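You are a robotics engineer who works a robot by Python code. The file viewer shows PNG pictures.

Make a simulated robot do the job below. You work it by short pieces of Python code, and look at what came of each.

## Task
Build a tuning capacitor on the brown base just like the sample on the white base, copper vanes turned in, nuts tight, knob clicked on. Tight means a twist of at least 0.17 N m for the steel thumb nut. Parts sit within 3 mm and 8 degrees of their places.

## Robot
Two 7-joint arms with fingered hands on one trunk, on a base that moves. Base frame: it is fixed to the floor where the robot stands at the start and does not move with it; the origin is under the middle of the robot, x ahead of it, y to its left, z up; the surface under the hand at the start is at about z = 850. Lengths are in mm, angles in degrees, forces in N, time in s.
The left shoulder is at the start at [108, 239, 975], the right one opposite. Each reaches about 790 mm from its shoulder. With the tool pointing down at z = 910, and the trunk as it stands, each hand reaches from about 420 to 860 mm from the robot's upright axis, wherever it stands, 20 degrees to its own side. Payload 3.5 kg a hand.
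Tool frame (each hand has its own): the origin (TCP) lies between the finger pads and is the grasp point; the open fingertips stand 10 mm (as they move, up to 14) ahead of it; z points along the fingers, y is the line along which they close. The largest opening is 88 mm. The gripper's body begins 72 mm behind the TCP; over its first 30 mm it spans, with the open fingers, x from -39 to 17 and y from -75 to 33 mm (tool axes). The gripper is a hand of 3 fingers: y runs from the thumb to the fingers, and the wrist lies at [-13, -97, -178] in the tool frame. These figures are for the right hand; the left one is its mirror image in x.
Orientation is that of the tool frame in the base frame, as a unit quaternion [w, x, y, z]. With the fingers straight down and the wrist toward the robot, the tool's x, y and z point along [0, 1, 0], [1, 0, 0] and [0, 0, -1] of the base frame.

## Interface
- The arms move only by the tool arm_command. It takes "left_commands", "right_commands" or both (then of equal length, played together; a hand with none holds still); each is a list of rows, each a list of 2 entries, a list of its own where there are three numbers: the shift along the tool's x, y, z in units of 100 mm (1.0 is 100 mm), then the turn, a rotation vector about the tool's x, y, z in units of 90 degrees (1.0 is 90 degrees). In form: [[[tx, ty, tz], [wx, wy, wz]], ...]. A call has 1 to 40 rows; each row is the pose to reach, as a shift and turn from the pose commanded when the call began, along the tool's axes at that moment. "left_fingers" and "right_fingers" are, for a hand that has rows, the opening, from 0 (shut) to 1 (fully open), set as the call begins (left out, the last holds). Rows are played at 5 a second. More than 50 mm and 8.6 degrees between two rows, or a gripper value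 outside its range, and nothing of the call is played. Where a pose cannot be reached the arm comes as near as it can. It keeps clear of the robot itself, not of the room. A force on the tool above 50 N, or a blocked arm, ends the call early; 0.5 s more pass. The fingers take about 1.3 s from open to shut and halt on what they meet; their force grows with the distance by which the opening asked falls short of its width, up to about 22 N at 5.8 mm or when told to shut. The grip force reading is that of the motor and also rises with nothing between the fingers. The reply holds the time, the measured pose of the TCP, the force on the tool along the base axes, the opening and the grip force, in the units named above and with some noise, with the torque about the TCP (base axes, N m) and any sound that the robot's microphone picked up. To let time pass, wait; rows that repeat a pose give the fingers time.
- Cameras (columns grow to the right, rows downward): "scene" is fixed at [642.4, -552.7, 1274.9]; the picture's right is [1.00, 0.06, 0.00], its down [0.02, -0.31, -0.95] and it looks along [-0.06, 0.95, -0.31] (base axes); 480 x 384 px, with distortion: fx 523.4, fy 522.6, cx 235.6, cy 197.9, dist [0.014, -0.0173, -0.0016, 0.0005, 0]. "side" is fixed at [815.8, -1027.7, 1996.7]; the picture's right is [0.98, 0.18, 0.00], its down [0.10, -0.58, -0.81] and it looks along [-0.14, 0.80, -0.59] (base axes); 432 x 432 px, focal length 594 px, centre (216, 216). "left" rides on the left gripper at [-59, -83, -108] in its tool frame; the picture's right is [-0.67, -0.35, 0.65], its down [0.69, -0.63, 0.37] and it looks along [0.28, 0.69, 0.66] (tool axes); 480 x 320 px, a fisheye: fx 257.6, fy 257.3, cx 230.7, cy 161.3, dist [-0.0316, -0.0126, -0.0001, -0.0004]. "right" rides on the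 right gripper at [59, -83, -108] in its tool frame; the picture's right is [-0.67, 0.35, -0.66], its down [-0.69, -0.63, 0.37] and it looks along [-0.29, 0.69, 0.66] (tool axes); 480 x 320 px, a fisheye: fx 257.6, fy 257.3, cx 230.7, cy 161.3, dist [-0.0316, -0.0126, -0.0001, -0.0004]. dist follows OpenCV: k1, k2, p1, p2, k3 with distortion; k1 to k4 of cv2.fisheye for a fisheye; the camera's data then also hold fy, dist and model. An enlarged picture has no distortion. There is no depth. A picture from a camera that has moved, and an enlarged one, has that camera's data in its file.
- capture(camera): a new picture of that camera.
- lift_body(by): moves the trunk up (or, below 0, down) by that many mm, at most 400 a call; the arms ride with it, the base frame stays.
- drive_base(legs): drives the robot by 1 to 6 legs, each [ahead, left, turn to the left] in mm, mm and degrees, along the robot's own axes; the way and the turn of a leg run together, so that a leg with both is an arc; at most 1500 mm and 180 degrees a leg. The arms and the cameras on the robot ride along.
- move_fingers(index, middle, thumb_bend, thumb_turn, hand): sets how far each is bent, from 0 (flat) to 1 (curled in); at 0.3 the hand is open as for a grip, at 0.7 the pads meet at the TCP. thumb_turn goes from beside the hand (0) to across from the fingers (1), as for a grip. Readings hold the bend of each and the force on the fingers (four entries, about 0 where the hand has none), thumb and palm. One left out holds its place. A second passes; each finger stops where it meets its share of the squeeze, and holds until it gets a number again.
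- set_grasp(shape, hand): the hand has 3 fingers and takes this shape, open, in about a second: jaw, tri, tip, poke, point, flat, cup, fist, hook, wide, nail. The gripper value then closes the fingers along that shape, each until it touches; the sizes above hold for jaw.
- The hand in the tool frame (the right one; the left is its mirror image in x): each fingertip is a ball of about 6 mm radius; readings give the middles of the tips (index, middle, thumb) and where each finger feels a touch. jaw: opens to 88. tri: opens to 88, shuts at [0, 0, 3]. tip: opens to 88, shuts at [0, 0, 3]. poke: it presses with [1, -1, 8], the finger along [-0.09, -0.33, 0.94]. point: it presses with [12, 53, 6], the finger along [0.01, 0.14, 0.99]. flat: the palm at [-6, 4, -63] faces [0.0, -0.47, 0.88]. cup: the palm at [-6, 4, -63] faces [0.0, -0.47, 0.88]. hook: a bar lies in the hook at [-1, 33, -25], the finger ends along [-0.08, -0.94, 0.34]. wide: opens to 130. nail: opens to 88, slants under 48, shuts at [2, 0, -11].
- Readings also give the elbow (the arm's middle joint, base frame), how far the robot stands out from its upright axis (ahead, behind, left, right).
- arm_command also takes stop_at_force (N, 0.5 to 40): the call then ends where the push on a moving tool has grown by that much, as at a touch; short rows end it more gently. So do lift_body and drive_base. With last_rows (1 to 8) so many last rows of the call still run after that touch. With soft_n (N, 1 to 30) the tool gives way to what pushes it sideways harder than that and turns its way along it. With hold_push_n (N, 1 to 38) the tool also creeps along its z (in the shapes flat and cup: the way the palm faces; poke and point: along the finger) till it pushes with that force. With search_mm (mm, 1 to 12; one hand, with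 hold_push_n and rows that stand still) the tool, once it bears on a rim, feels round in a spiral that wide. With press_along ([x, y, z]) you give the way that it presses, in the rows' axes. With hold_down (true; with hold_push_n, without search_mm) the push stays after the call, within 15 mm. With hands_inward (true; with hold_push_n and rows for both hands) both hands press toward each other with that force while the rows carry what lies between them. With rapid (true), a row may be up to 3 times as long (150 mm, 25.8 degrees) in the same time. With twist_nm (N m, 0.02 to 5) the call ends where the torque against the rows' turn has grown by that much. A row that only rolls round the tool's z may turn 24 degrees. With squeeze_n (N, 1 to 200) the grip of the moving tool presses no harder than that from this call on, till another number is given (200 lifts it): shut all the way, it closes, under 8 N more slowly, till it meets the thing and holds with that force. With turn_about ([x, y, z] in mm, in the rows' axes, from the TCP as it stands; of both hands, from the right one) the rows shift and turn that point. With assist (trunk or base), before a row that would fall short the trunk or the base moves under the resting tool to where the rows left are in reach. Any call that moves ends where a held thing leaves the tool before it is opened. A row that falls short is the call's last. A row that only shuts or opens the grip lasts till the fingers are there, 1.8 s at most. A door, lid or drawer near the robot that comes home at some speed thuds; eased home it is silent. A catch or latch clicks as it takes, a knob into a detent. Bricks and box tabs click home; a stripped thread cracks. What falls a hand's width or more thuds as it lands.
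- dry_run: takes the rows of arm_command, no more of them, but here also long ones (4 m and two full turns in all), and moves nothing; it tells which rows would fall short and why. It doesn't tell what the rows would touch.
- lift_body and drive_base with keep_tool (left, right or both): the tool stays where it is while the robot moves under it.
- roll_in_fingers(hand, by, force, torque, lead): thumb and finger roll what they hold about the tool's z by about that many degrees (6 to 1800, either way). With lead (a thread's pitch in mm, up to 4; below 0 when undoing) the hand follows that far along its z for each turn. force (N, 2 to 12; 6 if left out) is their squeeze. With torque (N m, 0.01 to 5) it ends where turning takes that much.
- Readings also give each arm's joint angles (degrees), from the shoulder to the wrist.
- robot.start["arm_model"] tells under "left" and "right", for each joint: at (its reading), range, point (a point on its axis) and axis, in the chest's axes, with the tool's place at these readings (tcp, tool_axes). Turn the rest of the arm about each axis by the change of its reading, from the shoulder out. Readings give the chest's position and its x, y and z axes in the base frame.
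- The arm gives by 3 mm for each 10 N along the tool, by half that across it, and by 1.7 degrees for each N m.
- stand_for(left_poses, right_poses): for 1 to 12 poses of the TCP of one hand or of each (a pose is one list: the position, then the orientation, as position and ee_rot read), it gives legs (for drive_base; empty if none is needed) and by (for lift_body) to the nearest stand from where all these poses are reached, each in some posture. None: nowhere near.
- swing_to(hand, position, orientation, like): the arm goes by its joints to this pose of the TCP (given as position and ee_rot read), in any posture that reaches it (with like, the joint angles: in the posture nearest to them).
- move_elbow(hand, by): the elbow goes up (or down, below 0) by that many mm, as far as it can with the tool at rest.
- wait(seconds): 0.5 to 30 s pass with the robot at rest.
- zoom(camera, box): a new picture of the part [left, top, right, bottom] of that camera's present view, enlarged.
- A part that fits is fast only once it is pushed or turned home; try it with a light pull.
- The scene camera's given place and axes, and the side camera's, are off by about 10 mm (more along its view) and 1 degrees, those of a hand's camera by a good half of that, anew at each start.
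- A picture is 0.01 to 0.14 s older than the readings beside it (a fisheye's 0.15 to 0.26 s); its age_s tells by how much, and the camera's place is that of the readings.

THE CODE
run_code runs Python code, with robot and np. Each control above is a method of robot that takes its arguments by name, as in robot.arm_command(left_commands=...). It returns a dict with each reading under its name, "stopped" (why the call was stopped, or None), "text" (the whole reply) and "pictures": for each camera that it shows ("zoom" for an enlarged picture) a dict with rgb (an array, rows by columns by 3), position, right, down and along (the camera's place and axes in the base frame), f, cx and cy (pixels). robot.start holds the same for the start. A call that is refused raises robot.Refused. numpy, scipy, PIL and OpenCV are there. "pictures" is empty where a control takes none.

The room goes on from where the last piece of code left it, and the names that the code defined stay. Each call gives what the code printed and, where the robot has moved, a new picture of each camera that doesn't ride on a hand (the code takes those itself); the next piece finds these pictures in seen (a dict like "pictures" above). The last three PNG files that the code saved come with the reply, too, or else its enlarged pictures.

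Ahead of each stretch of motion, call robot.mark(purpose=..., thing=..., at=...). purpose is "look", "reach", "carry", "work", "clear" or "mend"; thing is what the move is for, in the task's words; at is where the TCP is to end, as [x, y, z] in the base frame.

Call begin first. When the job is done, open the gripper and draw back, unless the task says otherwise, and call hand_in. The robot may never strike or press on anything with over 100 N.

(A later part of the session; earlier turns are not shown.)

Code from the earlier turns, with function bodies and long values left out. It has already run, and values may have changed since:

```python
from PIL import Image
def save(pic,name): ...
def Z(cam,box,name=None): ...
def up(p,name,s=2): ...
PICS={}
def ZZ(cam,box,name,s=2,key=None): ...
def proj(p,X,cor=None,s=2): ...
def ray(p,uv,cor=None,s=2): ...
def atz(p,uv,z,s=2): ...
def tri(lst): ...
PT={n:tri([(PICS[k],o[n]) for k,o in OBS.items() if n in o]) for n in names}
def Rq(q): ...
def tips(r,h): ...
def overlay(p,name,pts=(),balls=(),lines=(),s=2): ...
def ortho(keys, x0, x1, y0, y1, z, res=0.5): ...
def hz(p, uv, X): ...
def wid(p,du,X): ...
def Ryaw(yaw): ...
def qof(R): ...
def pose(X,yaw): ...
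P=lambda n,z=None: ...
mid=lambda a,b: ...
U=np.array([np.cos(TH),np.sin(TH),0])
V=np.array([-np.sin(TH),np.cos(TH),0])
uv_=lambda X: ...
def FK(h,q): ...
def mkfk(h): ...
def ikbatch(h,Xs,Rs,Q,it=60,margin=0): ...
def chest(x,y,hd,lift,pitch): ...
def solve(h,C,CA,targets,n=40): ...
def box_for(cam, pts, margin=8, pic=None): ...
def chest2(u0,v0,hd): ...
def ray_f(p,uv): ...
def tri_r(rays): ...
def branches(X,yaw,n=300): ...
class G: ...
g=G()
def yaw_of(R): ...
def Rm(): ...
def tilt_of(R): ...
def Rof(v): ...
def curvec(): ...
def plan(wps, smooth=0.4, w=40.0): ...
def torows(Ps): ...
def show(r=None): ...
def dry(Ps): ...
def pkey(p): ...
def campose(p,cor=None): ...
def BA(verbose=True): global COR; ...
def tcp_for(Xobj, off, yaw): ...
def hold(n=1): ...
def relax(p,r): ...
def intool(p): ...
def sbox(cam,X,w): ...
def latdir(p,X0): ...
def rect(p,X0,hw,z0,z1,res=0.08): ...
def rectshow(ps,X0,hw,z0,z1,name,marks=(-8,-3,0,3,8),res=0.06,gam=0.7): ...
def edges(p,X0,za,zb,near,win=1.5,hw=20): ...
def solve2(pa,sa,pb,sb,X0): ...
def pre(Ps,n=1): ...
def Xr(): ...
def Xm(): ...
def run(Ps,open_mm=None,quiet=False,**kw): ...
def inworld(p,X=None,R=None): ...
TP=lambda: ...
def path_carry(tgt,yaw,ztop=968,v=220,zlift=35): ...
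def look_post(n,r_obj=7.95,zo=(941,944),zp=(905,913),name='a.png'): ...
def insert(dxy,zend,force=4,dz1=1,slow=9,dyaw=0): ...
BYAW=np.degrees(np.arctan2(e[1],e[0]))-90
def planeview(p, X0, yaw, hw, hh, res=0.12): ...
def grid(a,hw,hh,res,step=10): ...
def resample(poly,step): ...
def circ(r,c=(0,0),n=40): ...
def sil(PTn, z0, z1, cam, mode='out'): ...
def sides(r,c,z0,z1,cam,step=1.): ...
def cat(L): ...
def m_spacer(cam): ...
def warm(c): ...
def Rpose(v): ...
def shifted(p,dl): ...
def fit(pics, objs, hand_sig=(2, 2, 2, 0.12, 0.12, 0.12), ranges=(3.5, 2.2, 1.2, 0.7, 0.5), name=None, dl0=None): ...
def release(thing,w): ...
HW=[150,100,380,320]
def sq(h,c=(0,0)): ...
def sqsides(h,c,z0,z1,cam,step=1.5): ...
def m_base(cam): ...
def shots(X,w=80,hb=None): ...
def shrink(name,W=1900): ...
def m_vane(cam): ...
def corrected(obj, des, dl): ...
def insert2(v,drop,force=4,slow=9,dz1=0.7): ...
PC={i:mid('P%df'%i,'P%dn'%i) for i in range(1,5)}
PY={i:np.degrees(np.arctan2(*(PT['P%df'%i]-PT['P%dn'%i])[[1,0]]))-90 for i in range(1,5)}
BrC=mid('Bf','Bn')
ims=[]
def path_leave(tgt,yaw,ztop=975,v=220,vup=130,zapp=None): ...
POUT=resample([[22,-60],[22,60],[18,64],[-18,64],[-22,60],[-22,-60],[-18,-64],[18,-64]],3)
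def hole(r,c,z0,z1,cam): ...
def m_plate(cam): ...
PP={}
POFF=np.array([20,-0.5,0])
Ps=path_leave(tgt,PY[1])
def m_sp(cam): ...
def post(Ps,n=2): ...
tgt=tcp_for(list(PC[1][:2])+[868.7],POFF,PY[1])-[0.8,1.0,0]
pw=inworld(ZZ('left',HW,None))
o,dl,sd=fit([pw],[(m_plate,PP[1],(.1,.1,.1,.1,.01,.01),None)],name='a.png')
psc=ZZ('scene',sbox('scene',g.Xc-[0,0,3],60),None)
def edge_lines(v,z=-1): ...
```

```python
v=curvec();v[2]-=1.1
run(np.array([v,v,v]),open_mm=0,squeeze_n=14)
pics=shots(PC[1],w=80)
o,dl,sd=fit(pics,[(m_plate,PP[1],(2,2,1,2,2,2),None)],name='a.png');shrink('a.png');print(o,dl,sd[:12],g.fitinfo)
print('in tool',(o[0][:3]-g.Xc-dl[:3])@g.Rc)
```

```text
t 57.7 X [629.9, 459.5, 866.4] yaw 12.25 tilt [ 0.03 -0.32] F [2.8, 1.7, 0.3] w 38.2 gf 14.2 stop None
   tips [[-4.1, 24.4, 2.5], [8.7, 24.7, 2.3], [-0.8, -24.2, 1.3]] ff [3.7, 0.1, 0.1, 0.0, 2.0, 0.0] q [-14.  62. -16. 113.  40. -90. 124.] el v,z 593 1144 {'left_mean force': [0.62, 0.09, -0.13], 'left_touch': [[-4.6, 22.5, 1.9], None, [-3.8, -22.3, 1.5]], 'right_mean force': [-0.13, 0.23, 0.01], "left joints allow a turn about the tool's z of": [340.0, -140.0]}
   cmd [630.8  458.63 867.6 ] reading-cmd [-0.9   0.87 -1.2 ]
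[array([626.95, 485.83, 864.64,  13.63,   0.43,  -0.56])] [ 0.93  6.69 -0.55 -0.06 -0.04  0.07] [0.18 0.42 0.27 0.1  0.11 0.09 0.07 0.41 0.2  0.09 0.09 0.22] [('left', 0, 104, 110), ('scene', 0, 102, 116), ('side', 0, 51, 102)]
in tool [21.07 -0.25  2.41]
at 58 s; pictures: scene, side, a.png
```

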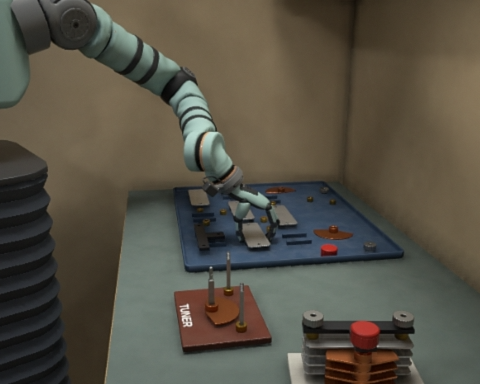

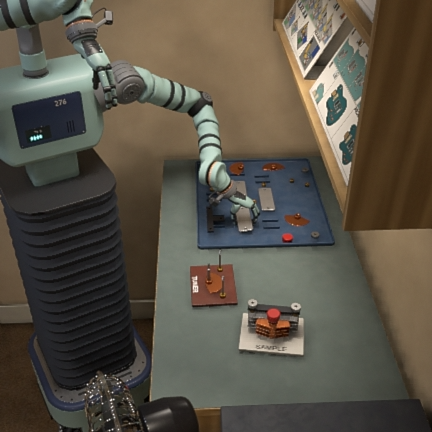

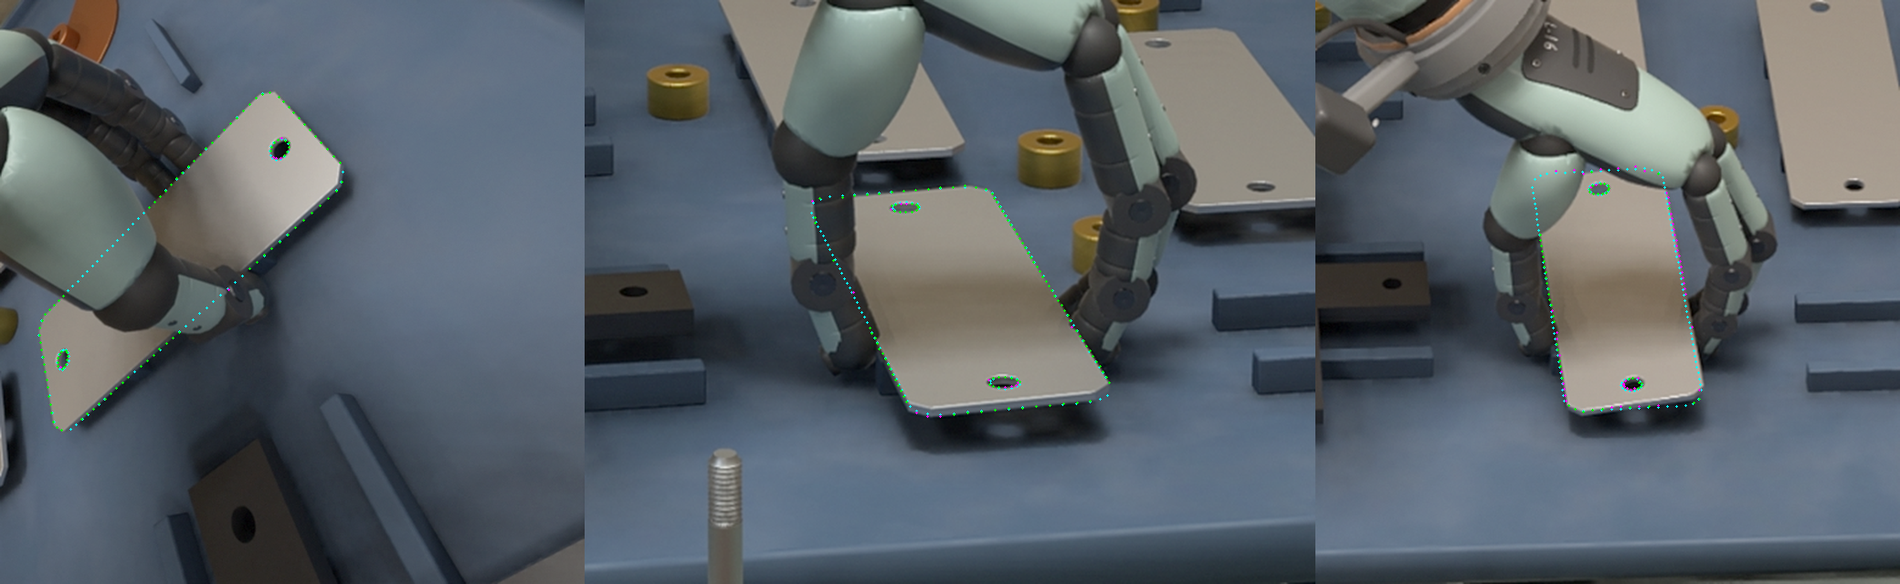

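```python
st0=PP[1].copy();st0[2]+=3
o,dl,sd=fit(pics,[(m_plate,st0,(3,3,4,4,8,8),None)],name='a.png',hand_sig=(1,1,1,.1,.1,.1),ranges=(5,3.5,2.2,1.2,.7,.5));shrink('a.png');print(o,dl,sd[:12],g.fitinfo)
print('in tool',(o[0][:3]-g.Xc-dl[:3])@g.Rc)
ZZ('scene',sbox('scene',g.Xc-[0,0,0],50),'b.png');ZZ('left',[190,130,330,270],'c.png');
```

```text
[array([626.94, 482.95, 865.83,  13.61,   0.36,  -0.5 ])] [ 0.95  3.79  0.6  -0.06 -0.03  0.07] [0.17 0.55 0.29 0.09 0.1  0.08 0.07 0.55 0.25 0.08 0.09 0.21] [('left', 0, 104, 110), ('scene', 0, 102, 118), ('side', 0, 16, 95)]
in tool [21.07 -0.27  2.37]
at 58 s; pictures: a.png, b.png, c.png
```

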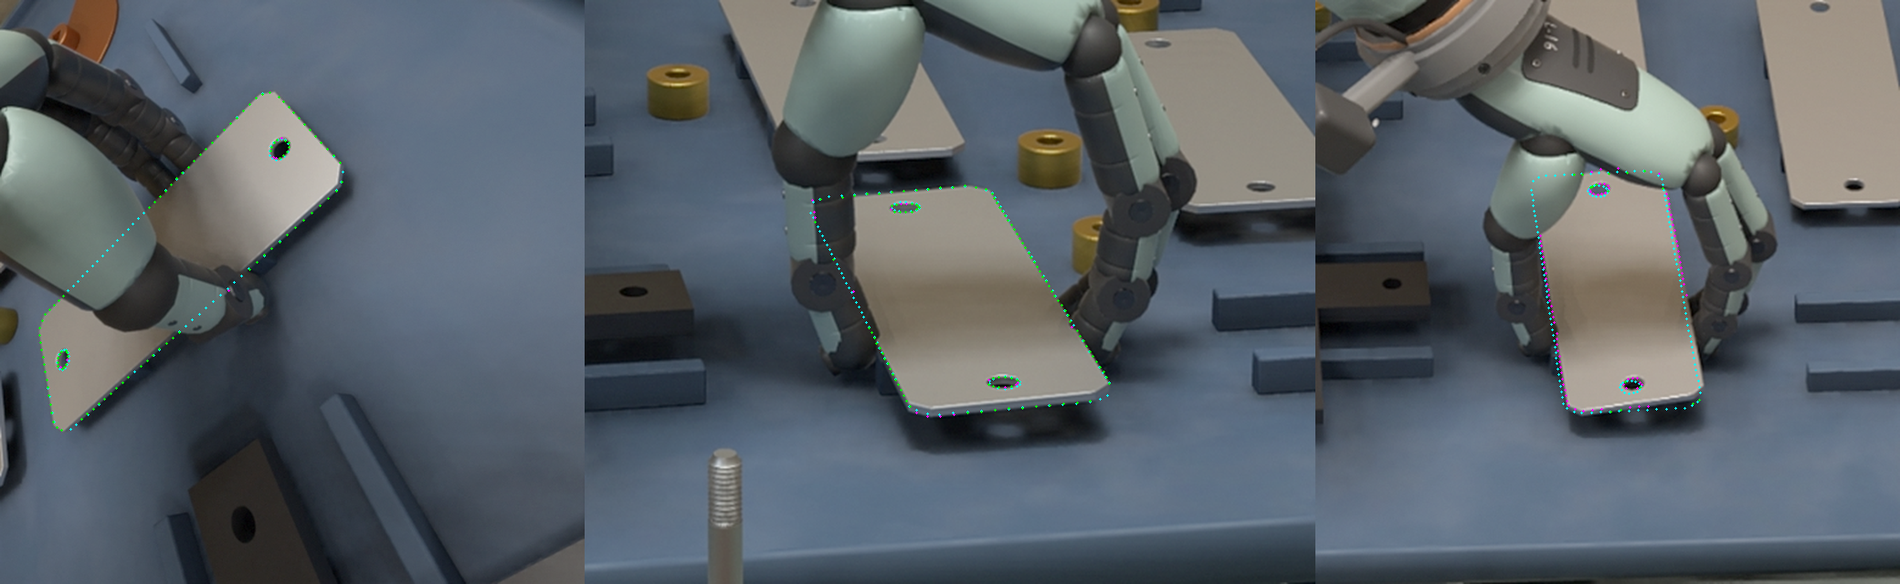

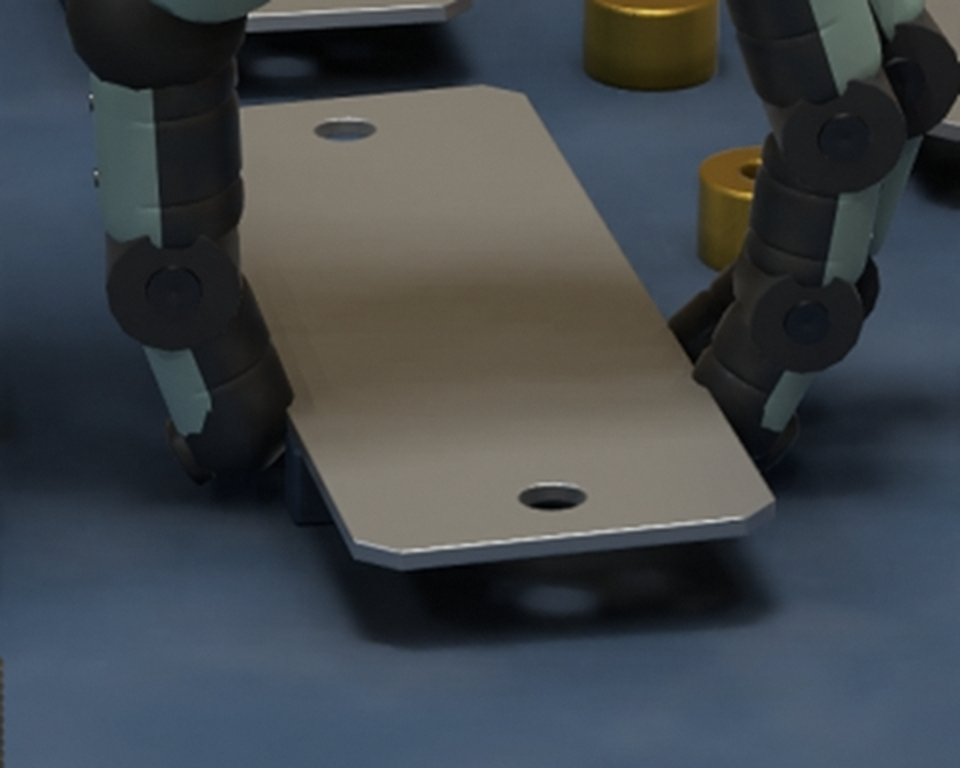

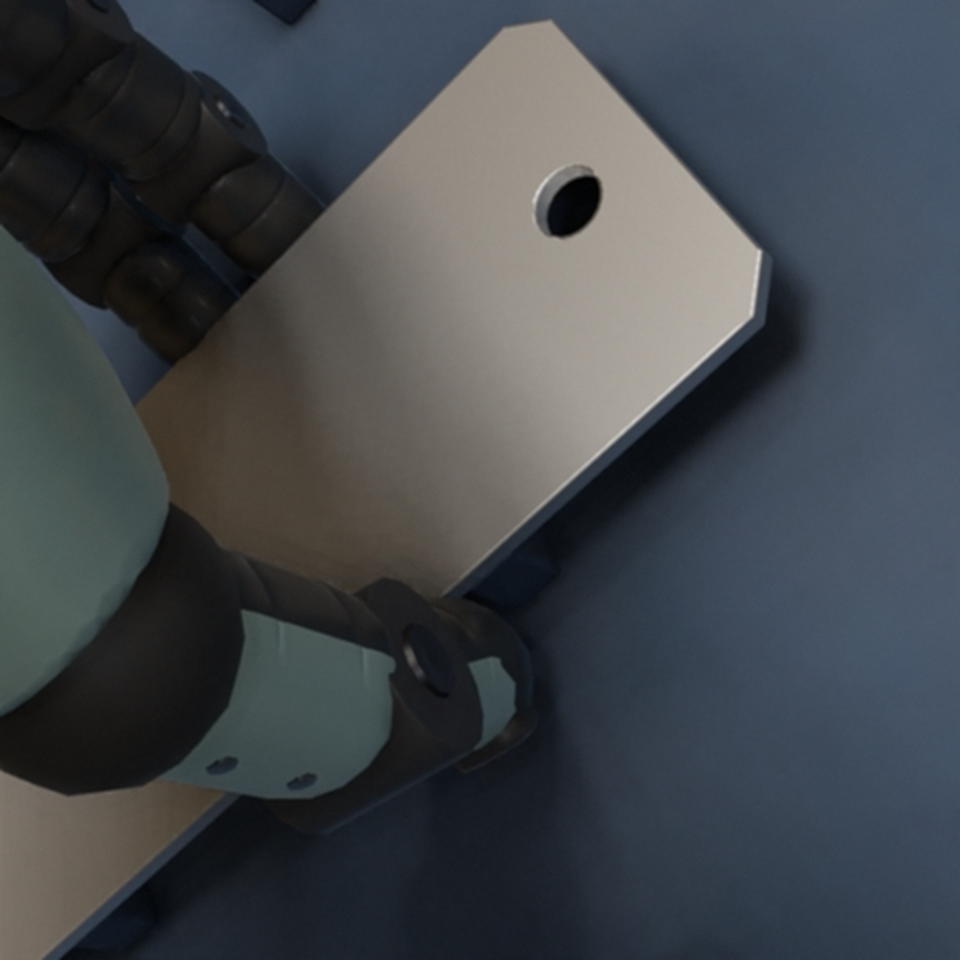

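```python
g.r=robot.wait(seconds=0.5);show()
pics=shots(PC[1],w=80)
o,dl,sd=fit(pics,[(m_plate,st0,(3,3,4,4,8,8),None)],name='a.png',hand_sig=(1,1,1,.1,.1,.1),ranges=(5,3.5,2.2,1.2,.7,.5));shrink('a.png');print(o,dl,sd[:12],g.fitinfo)
print('in tool',(o[0][:3]-g.Xc-dl[:3])@g.Rc)
ZZ('scene',sbox('scene',g.Xc-[0,0,0],50),'b.png');
```

```text
t 58.2 X [633.1, 460.2, 868.9] yaw 12.34 tilt [-0.02 -0.57] F [5.6, 1.9, 5.9] w 23.7 gf 12.8 stop None
   tips [[-4.8, 14.4, 2.1], [9.7, 13.8, 0.6], [-0.7, -5.7, -1.6]] ff [18.6, 0.1, 0.1, 0.0, 1.0, 0.0] q [-14.  62. -16. 113.  40. -90. 124.] el v,z 594 1144 {'left_mean force': [3.55, 1.79, 1.16], 'left_touch': [[-5.8, 15.3, 7.4], None, [-3.2, -4.9, 5.7]], 'right_mean force': [0.13, 0.38, 0.12]}
[array([628.62, 480.06, 870.97,  11.98,  -0.88,   1.57])] [-0.75 -0.53 -0.58  0.   -0.   -0.  ] [0.34 0.6  0.47 0.1  0.1  0.1  0.13 0.6  0.28 0.16 0.12 0.43] [('left', 0, 21, 30), ('scene', 0, 29, 42), ('side', 0, 19, 28)]
in tool [21.75  3.33 -3.95]
at 58 s; pictures: scene, side, a.png, b.png
```

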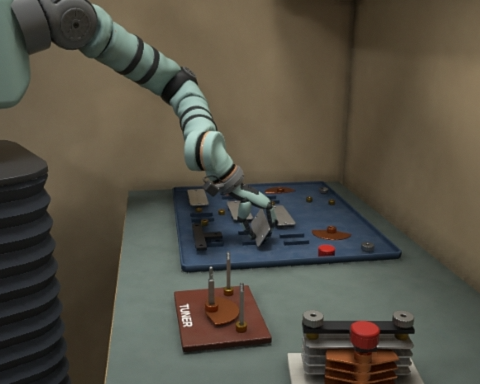

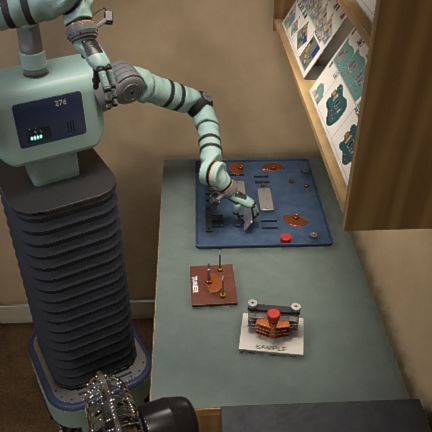

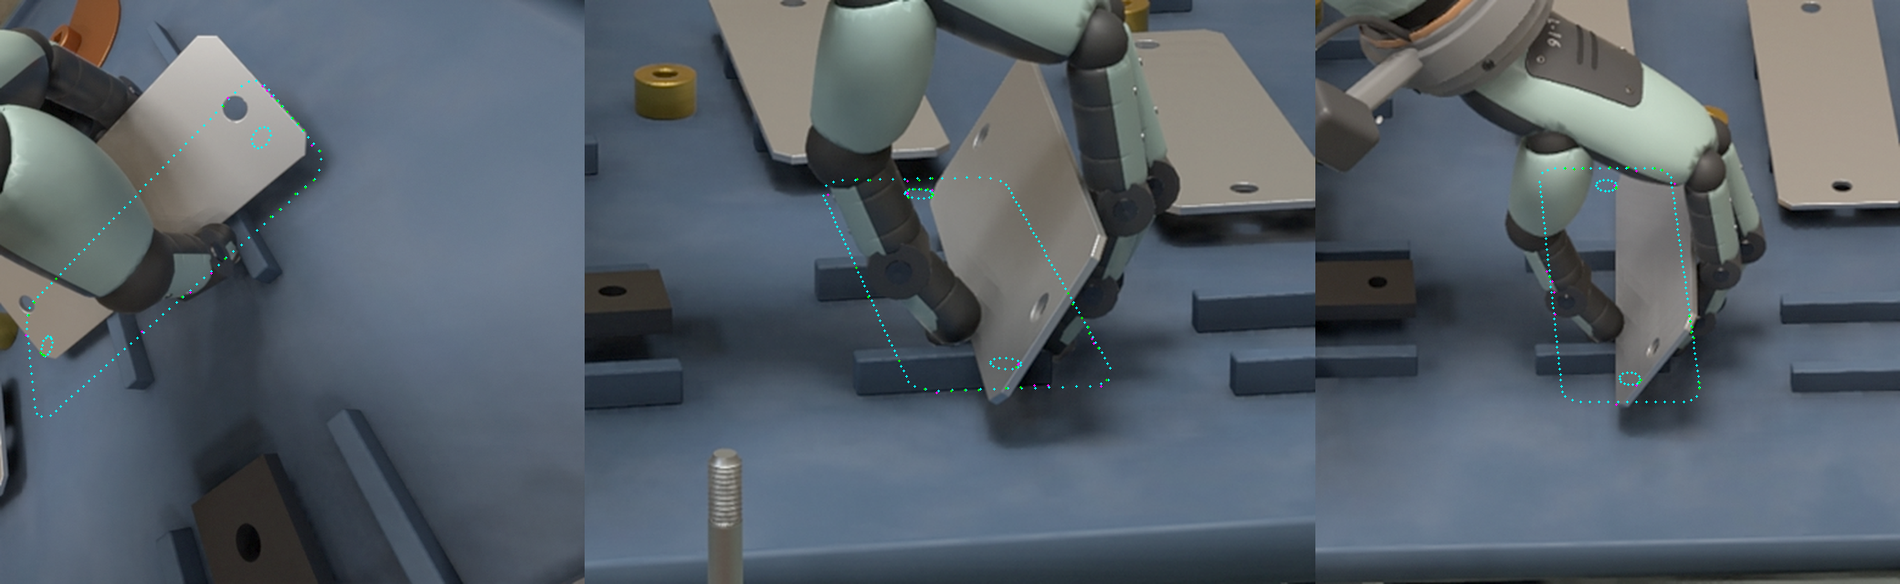

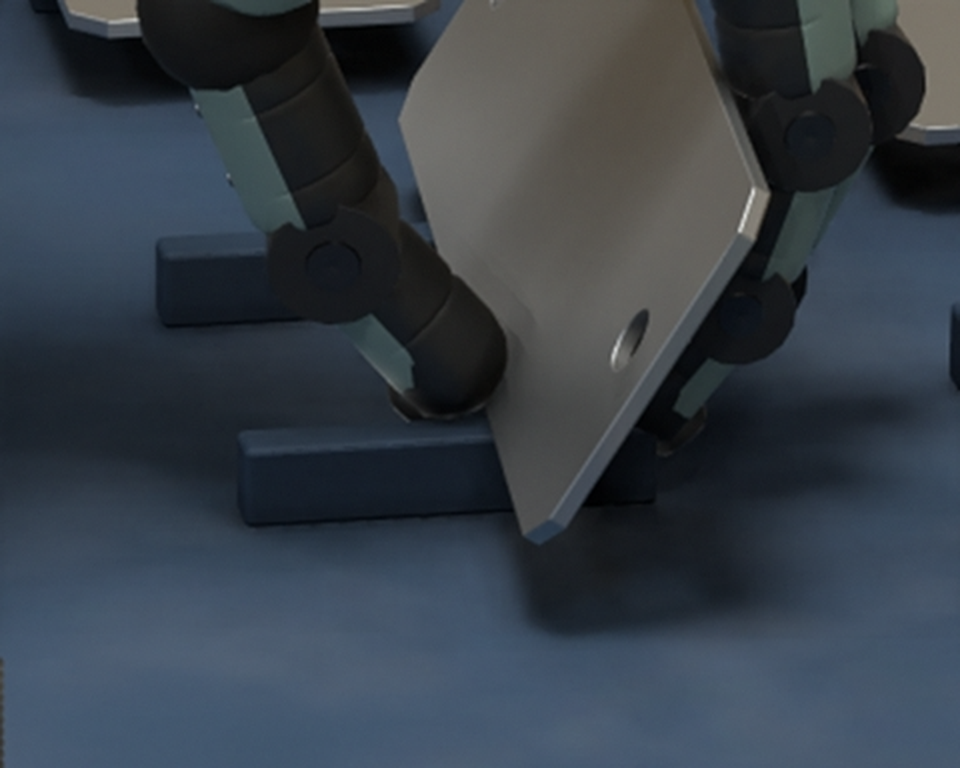

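```python
robot.mark(purpose='mend',thing='first grey plate',at=list(Xm()))
run(hold(3),open_mm=25,squeeze_n=4)
pics=shots(PC[1],w=80)
def m_plate(cam):
    if cam[2]<-1: return cat([sil(POUT,-0.15,-1.85,cam)])
    return cat([sil(POUT,-1.85,-0.15,cam),hole(3.3,(0,53.8),-2,-0.2,cam),hole(3.3,(0,-53.8),-2,-0.2,cam)])
def side_by_side(ps,name,H=640):
    ims=[Image.fromarray((255*(p['rgb']/255.)**0.8).astype(np.uint8)) for p in ps];ims=[np.array(i.resize((int(i.width*H/i.height),H),Image.LANCZOS)) for i in ims]
    Image.fromarray(np.hstack(ims)).save(name);shrink(name)
side_by_side(pics,'a.png')
ZZ('scene',sbox('scene',g.Xc-[0,0,-5],60),'b.png',key='scM');ZZ('side',sbox('side',g.Xc,50),'c.png',key='sdM');
```

```text
t 60.8 X [634.0, 460.2, 869.7] yaw 12.34 tilt [ 0.07 -0.64] F [0.0, 0.3, 0.5] w 23.0 gf 0.1 stop None
   tips [[-5.5, 18.2, 4.0], [9.2, 18.6, 2.9], [-0.2, -19.1, 3.0]] ff [0.2, 0.0, 0.0, 0.1, 0.0, 0.1] q [-14.  63. -16. 113.  40. -90. 124.] el v,z 594 1144 {'left_mean force': [0.79, 0.25, -0.21], 'right_mean force': [0.06, 0.09, -0.07], "left joints allow a turn about the tool's z of": [340.0, -140.0]}
   cmd [630.8  458.63 867.6 ] reading-cmd [3.2  1.57 2.1 ]
at 61 s; pictures: scene, side, a.png, b.png, c.png
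```

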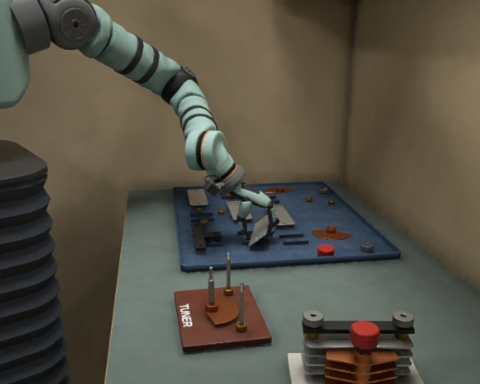

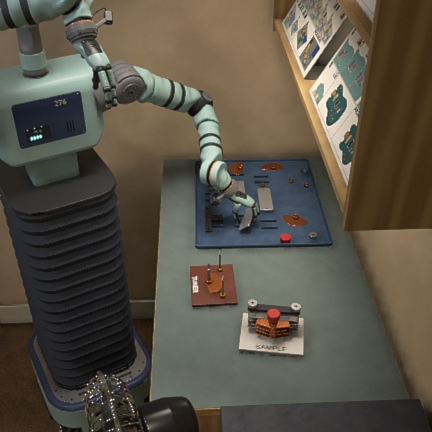

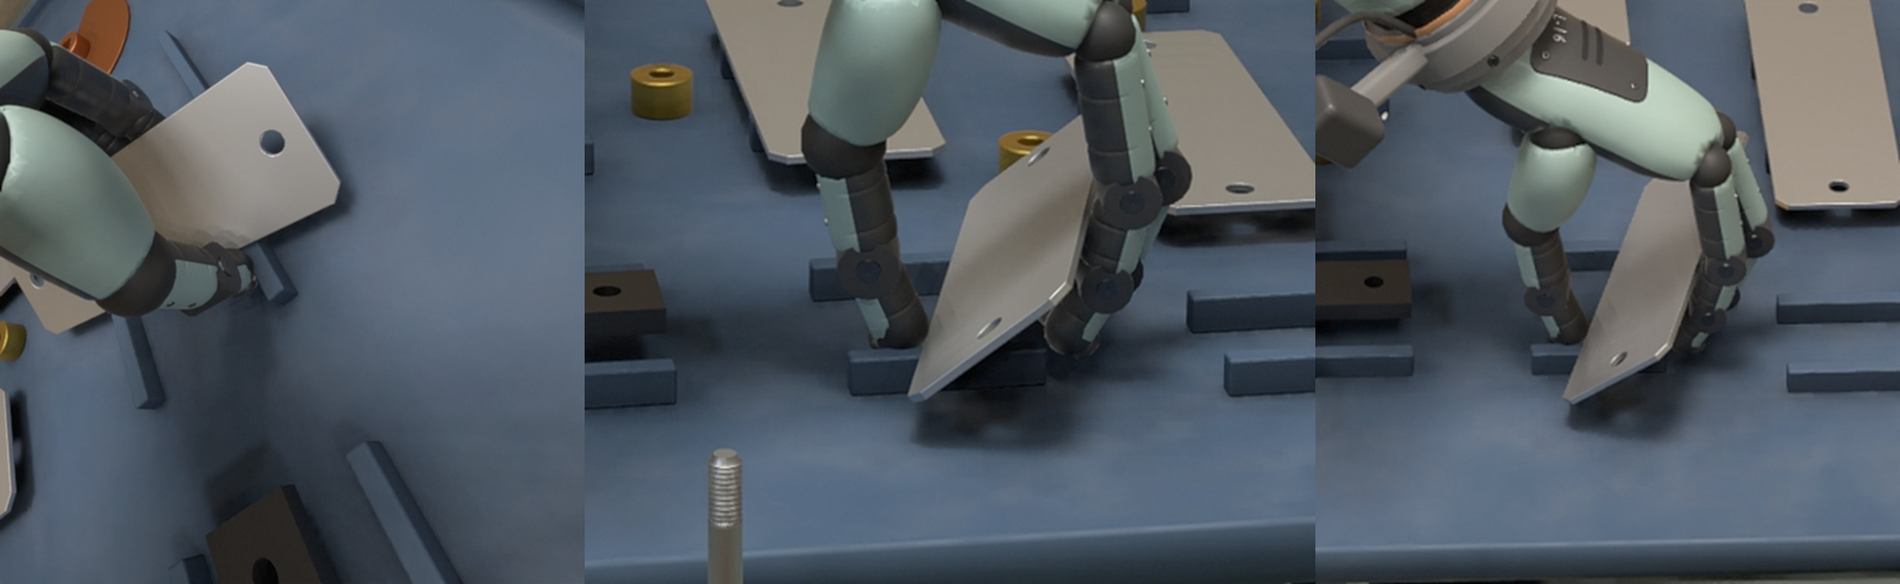

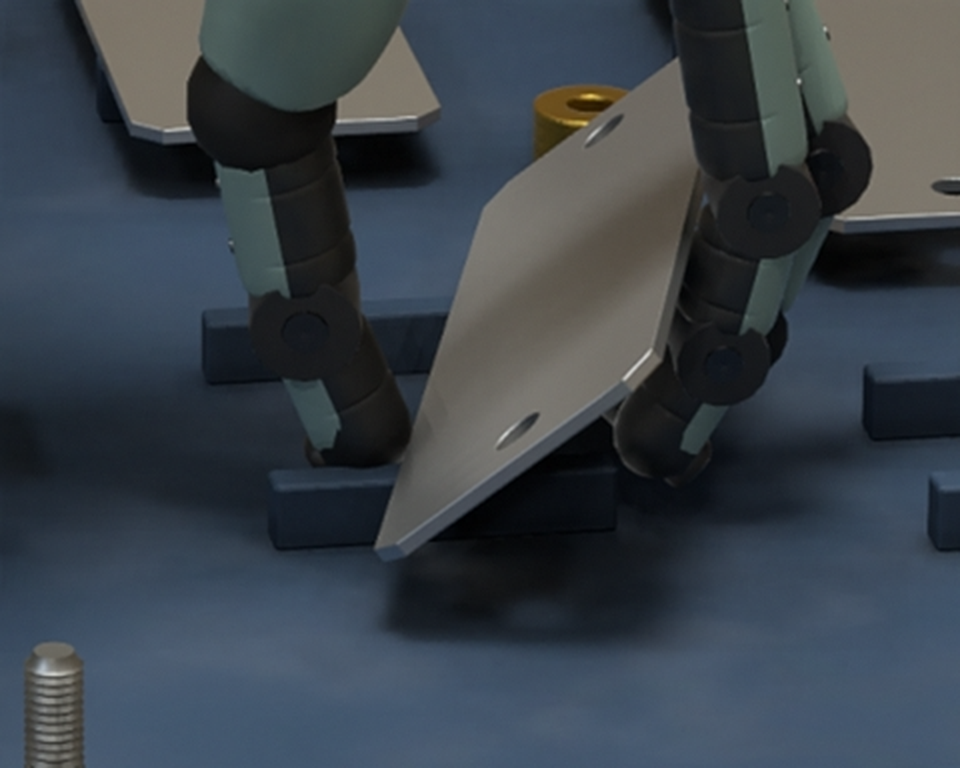

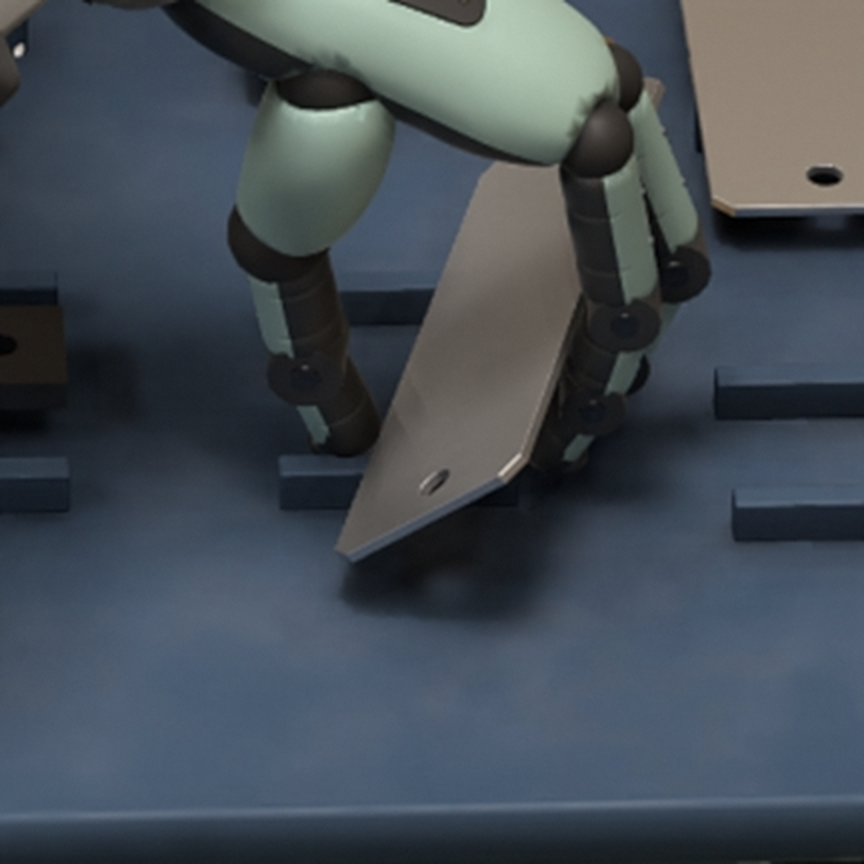

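```python
X=Xm()+V*24+U*0.0
robot.mark(purpose='mend',thing='first grey plate',at=list(X))
run(post(plan([(*X,None,20)])))
pics=shots(PC[1],w=80);side_by_side(pics,'a.png')
ZZ('scene',sbox('scene',g.Xc-[0,0,-5],60),'b.png',key='scM');ZZ('side',sbox('side',g.Xc,50),'c.png',key='sdM');
```

```text
t 62.9 X [627.6, 482.0, 867.5] yaw 12.34 tilt [0.07 0.09] F [-1.3, -0.6, 0.5] w 24.2 gf 0.0 stop None
   tips [[-5.3, 19.6, 3.9], [9.2, 18.6, 2.9], [0.0, -19.9, 3.2]] ff [0.2, 0.0, 0.0, 0.0, 0.3, 0.0] q [-19.  64. -14. 114.  39. -86. 124.] el v,z 612 1157 {'left_mean force': [-0.17, -0.18, -0.12], 'left_touch': [None, None, [0.0, -14.0, 1.3]], 'right_mean force': [-0.09, 0.09, 0.02], "left joints allow a turn about the tool's z of": [330.0, -150.0]}
   cmd [625.64 482.07 867.6 ] reading-cmd [ 1.96 -0.07 -0.1 ]
at 63 s; pictures: scene, side, a.png, b.png, c.png
```

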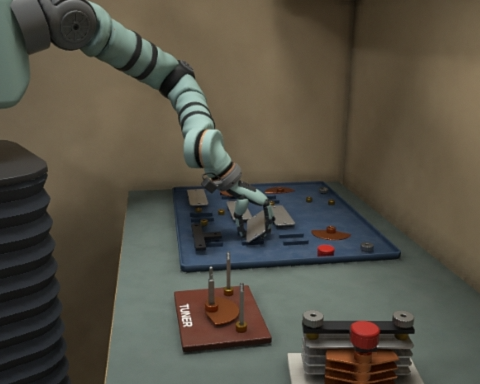

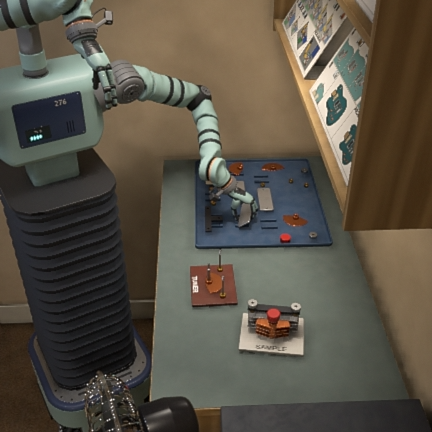

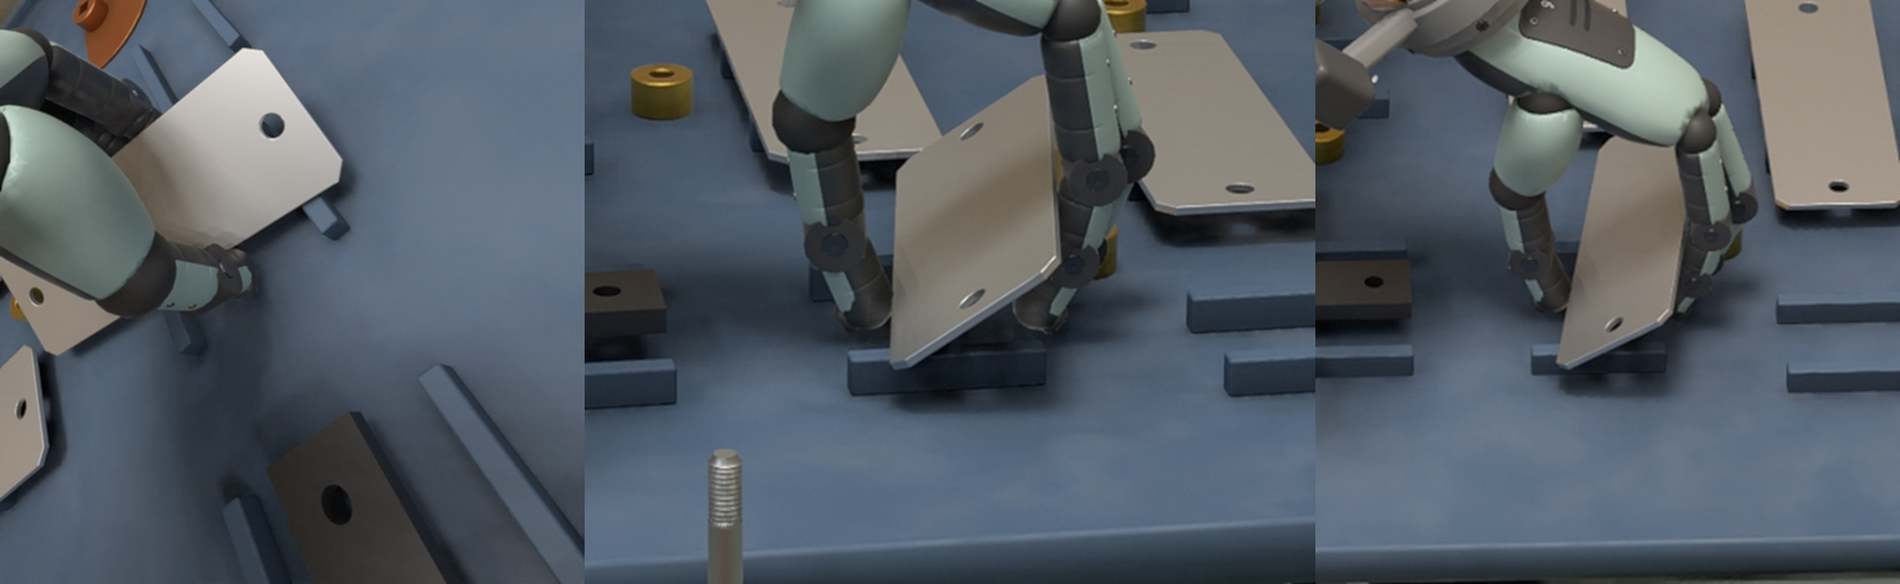

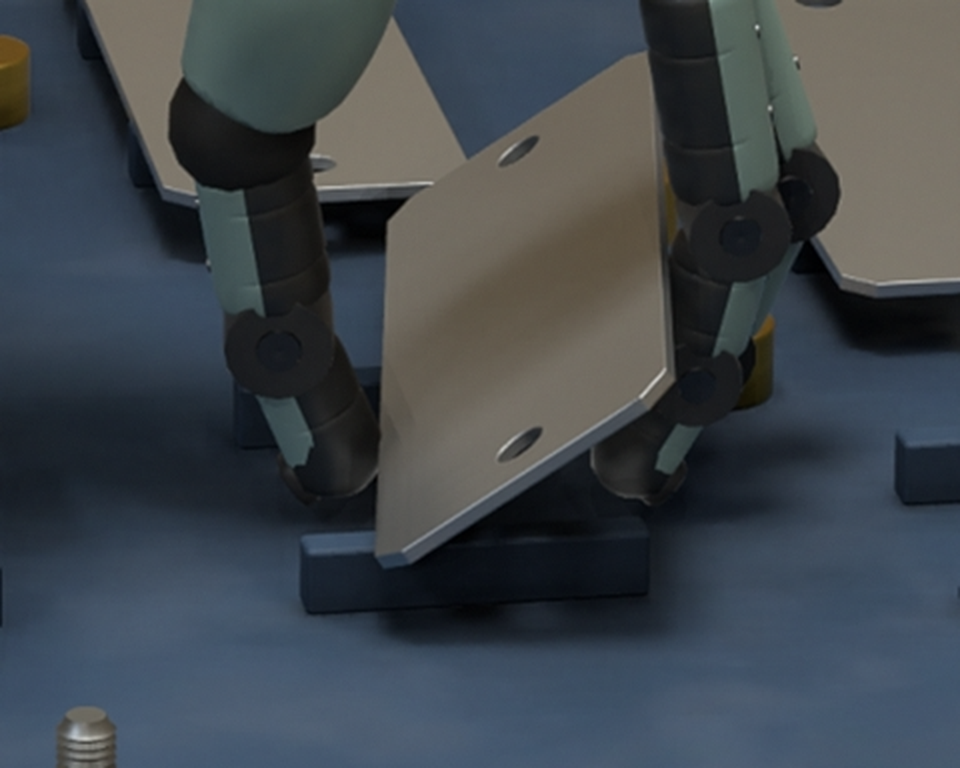

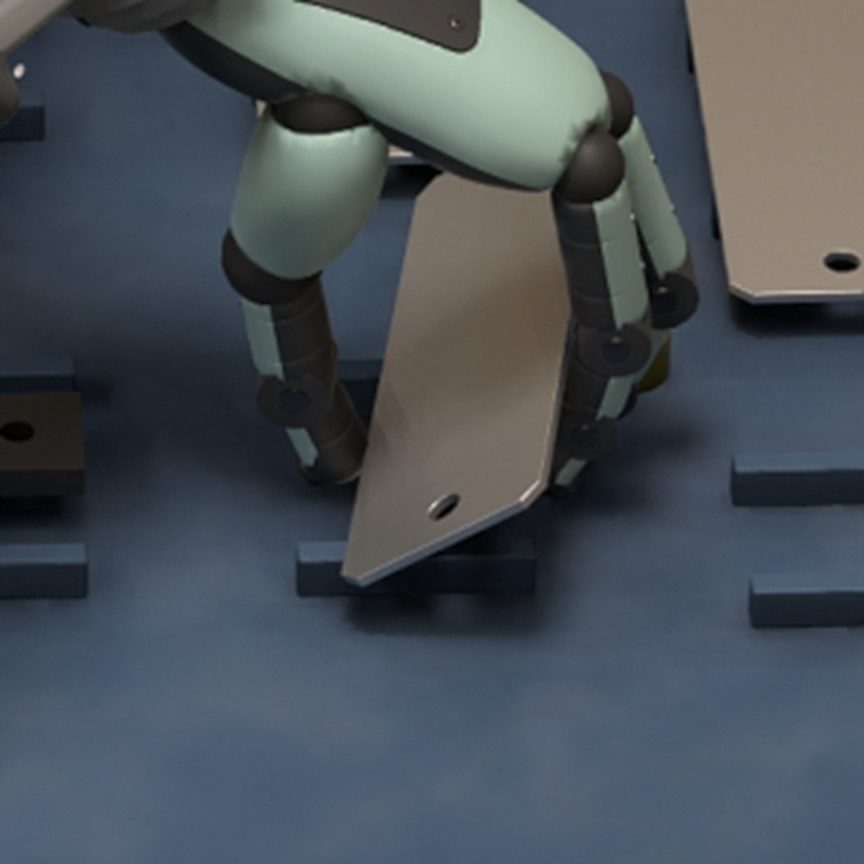

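```python
X=Xm()-V*14-U*7
robot.mark(purpose='mend',thing='first grey plate',at=list(X))
run(plan([(*X,None,20)]))
run(hold(4),open_mm=60,squeeze_n=4)
pics=shots(PC[1],w=80);side_by_side(pics,'a.png')
ZZ('scene',sbox('scene',g.Xc-[0,0,-5],60),'b.png',key='scM');ZZ('side',sbox('side',g.Xc,50),'c.png',key='sdM');
```

```text
t 64.3 X [622.7, 467.8, 868.9] yaw 12.34 tilt [0.16 0.02] F [-0.6, 0.9, -0.5] w 26.3 gf 0.0 stop None
   tips [[-5.3, 19.6, 3.9], [9.2, 18.6, 2.9], [0.4, -20.0, 1.6]] ff [0.1, 0.0, 0.0, 0.1, 0.0, 0.1] q [-17.  63. -15. 115.  39. -90. 125.] el v,z 603 1146 {"left joints allow a turn about the tool's z of": [340.0, -140.0]}
   cmd [621.81 466.89 867.6 ] reading-cmd [0.89 0.91 1.3 ]
t 65.9 X [622.8, 467.8, 869.0] yaw 12.34 tilt [0.07 0.09] F [-0.2, 0.4, -0.1] w 57.1 gf 0.1 stop None
   tips [[-5.1, 36.2, 3.1], [9.4, 36.2, 3.4], [-0.2, -36.3, 1.4]] ff [0.1, 0.0, 0.0, 0.0, 0.0, 0.1] q [-17.  63. -15. 115.  39. -90. 125.] el v,z 603 1146 {'left_mean force': [-0.08, 0.03, -0.04], 'right_mean force': [-0.13, 0.02, 0.12], "left joints allow a turn about the tool's z of": [340.0, -140.0]}
   cmd [621.81 466.89 867.6 ] reading-cmd [0.99 0.91 1.4 ]
at 66 s; pictures: scene, side, a.png, b.png, c.png
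```

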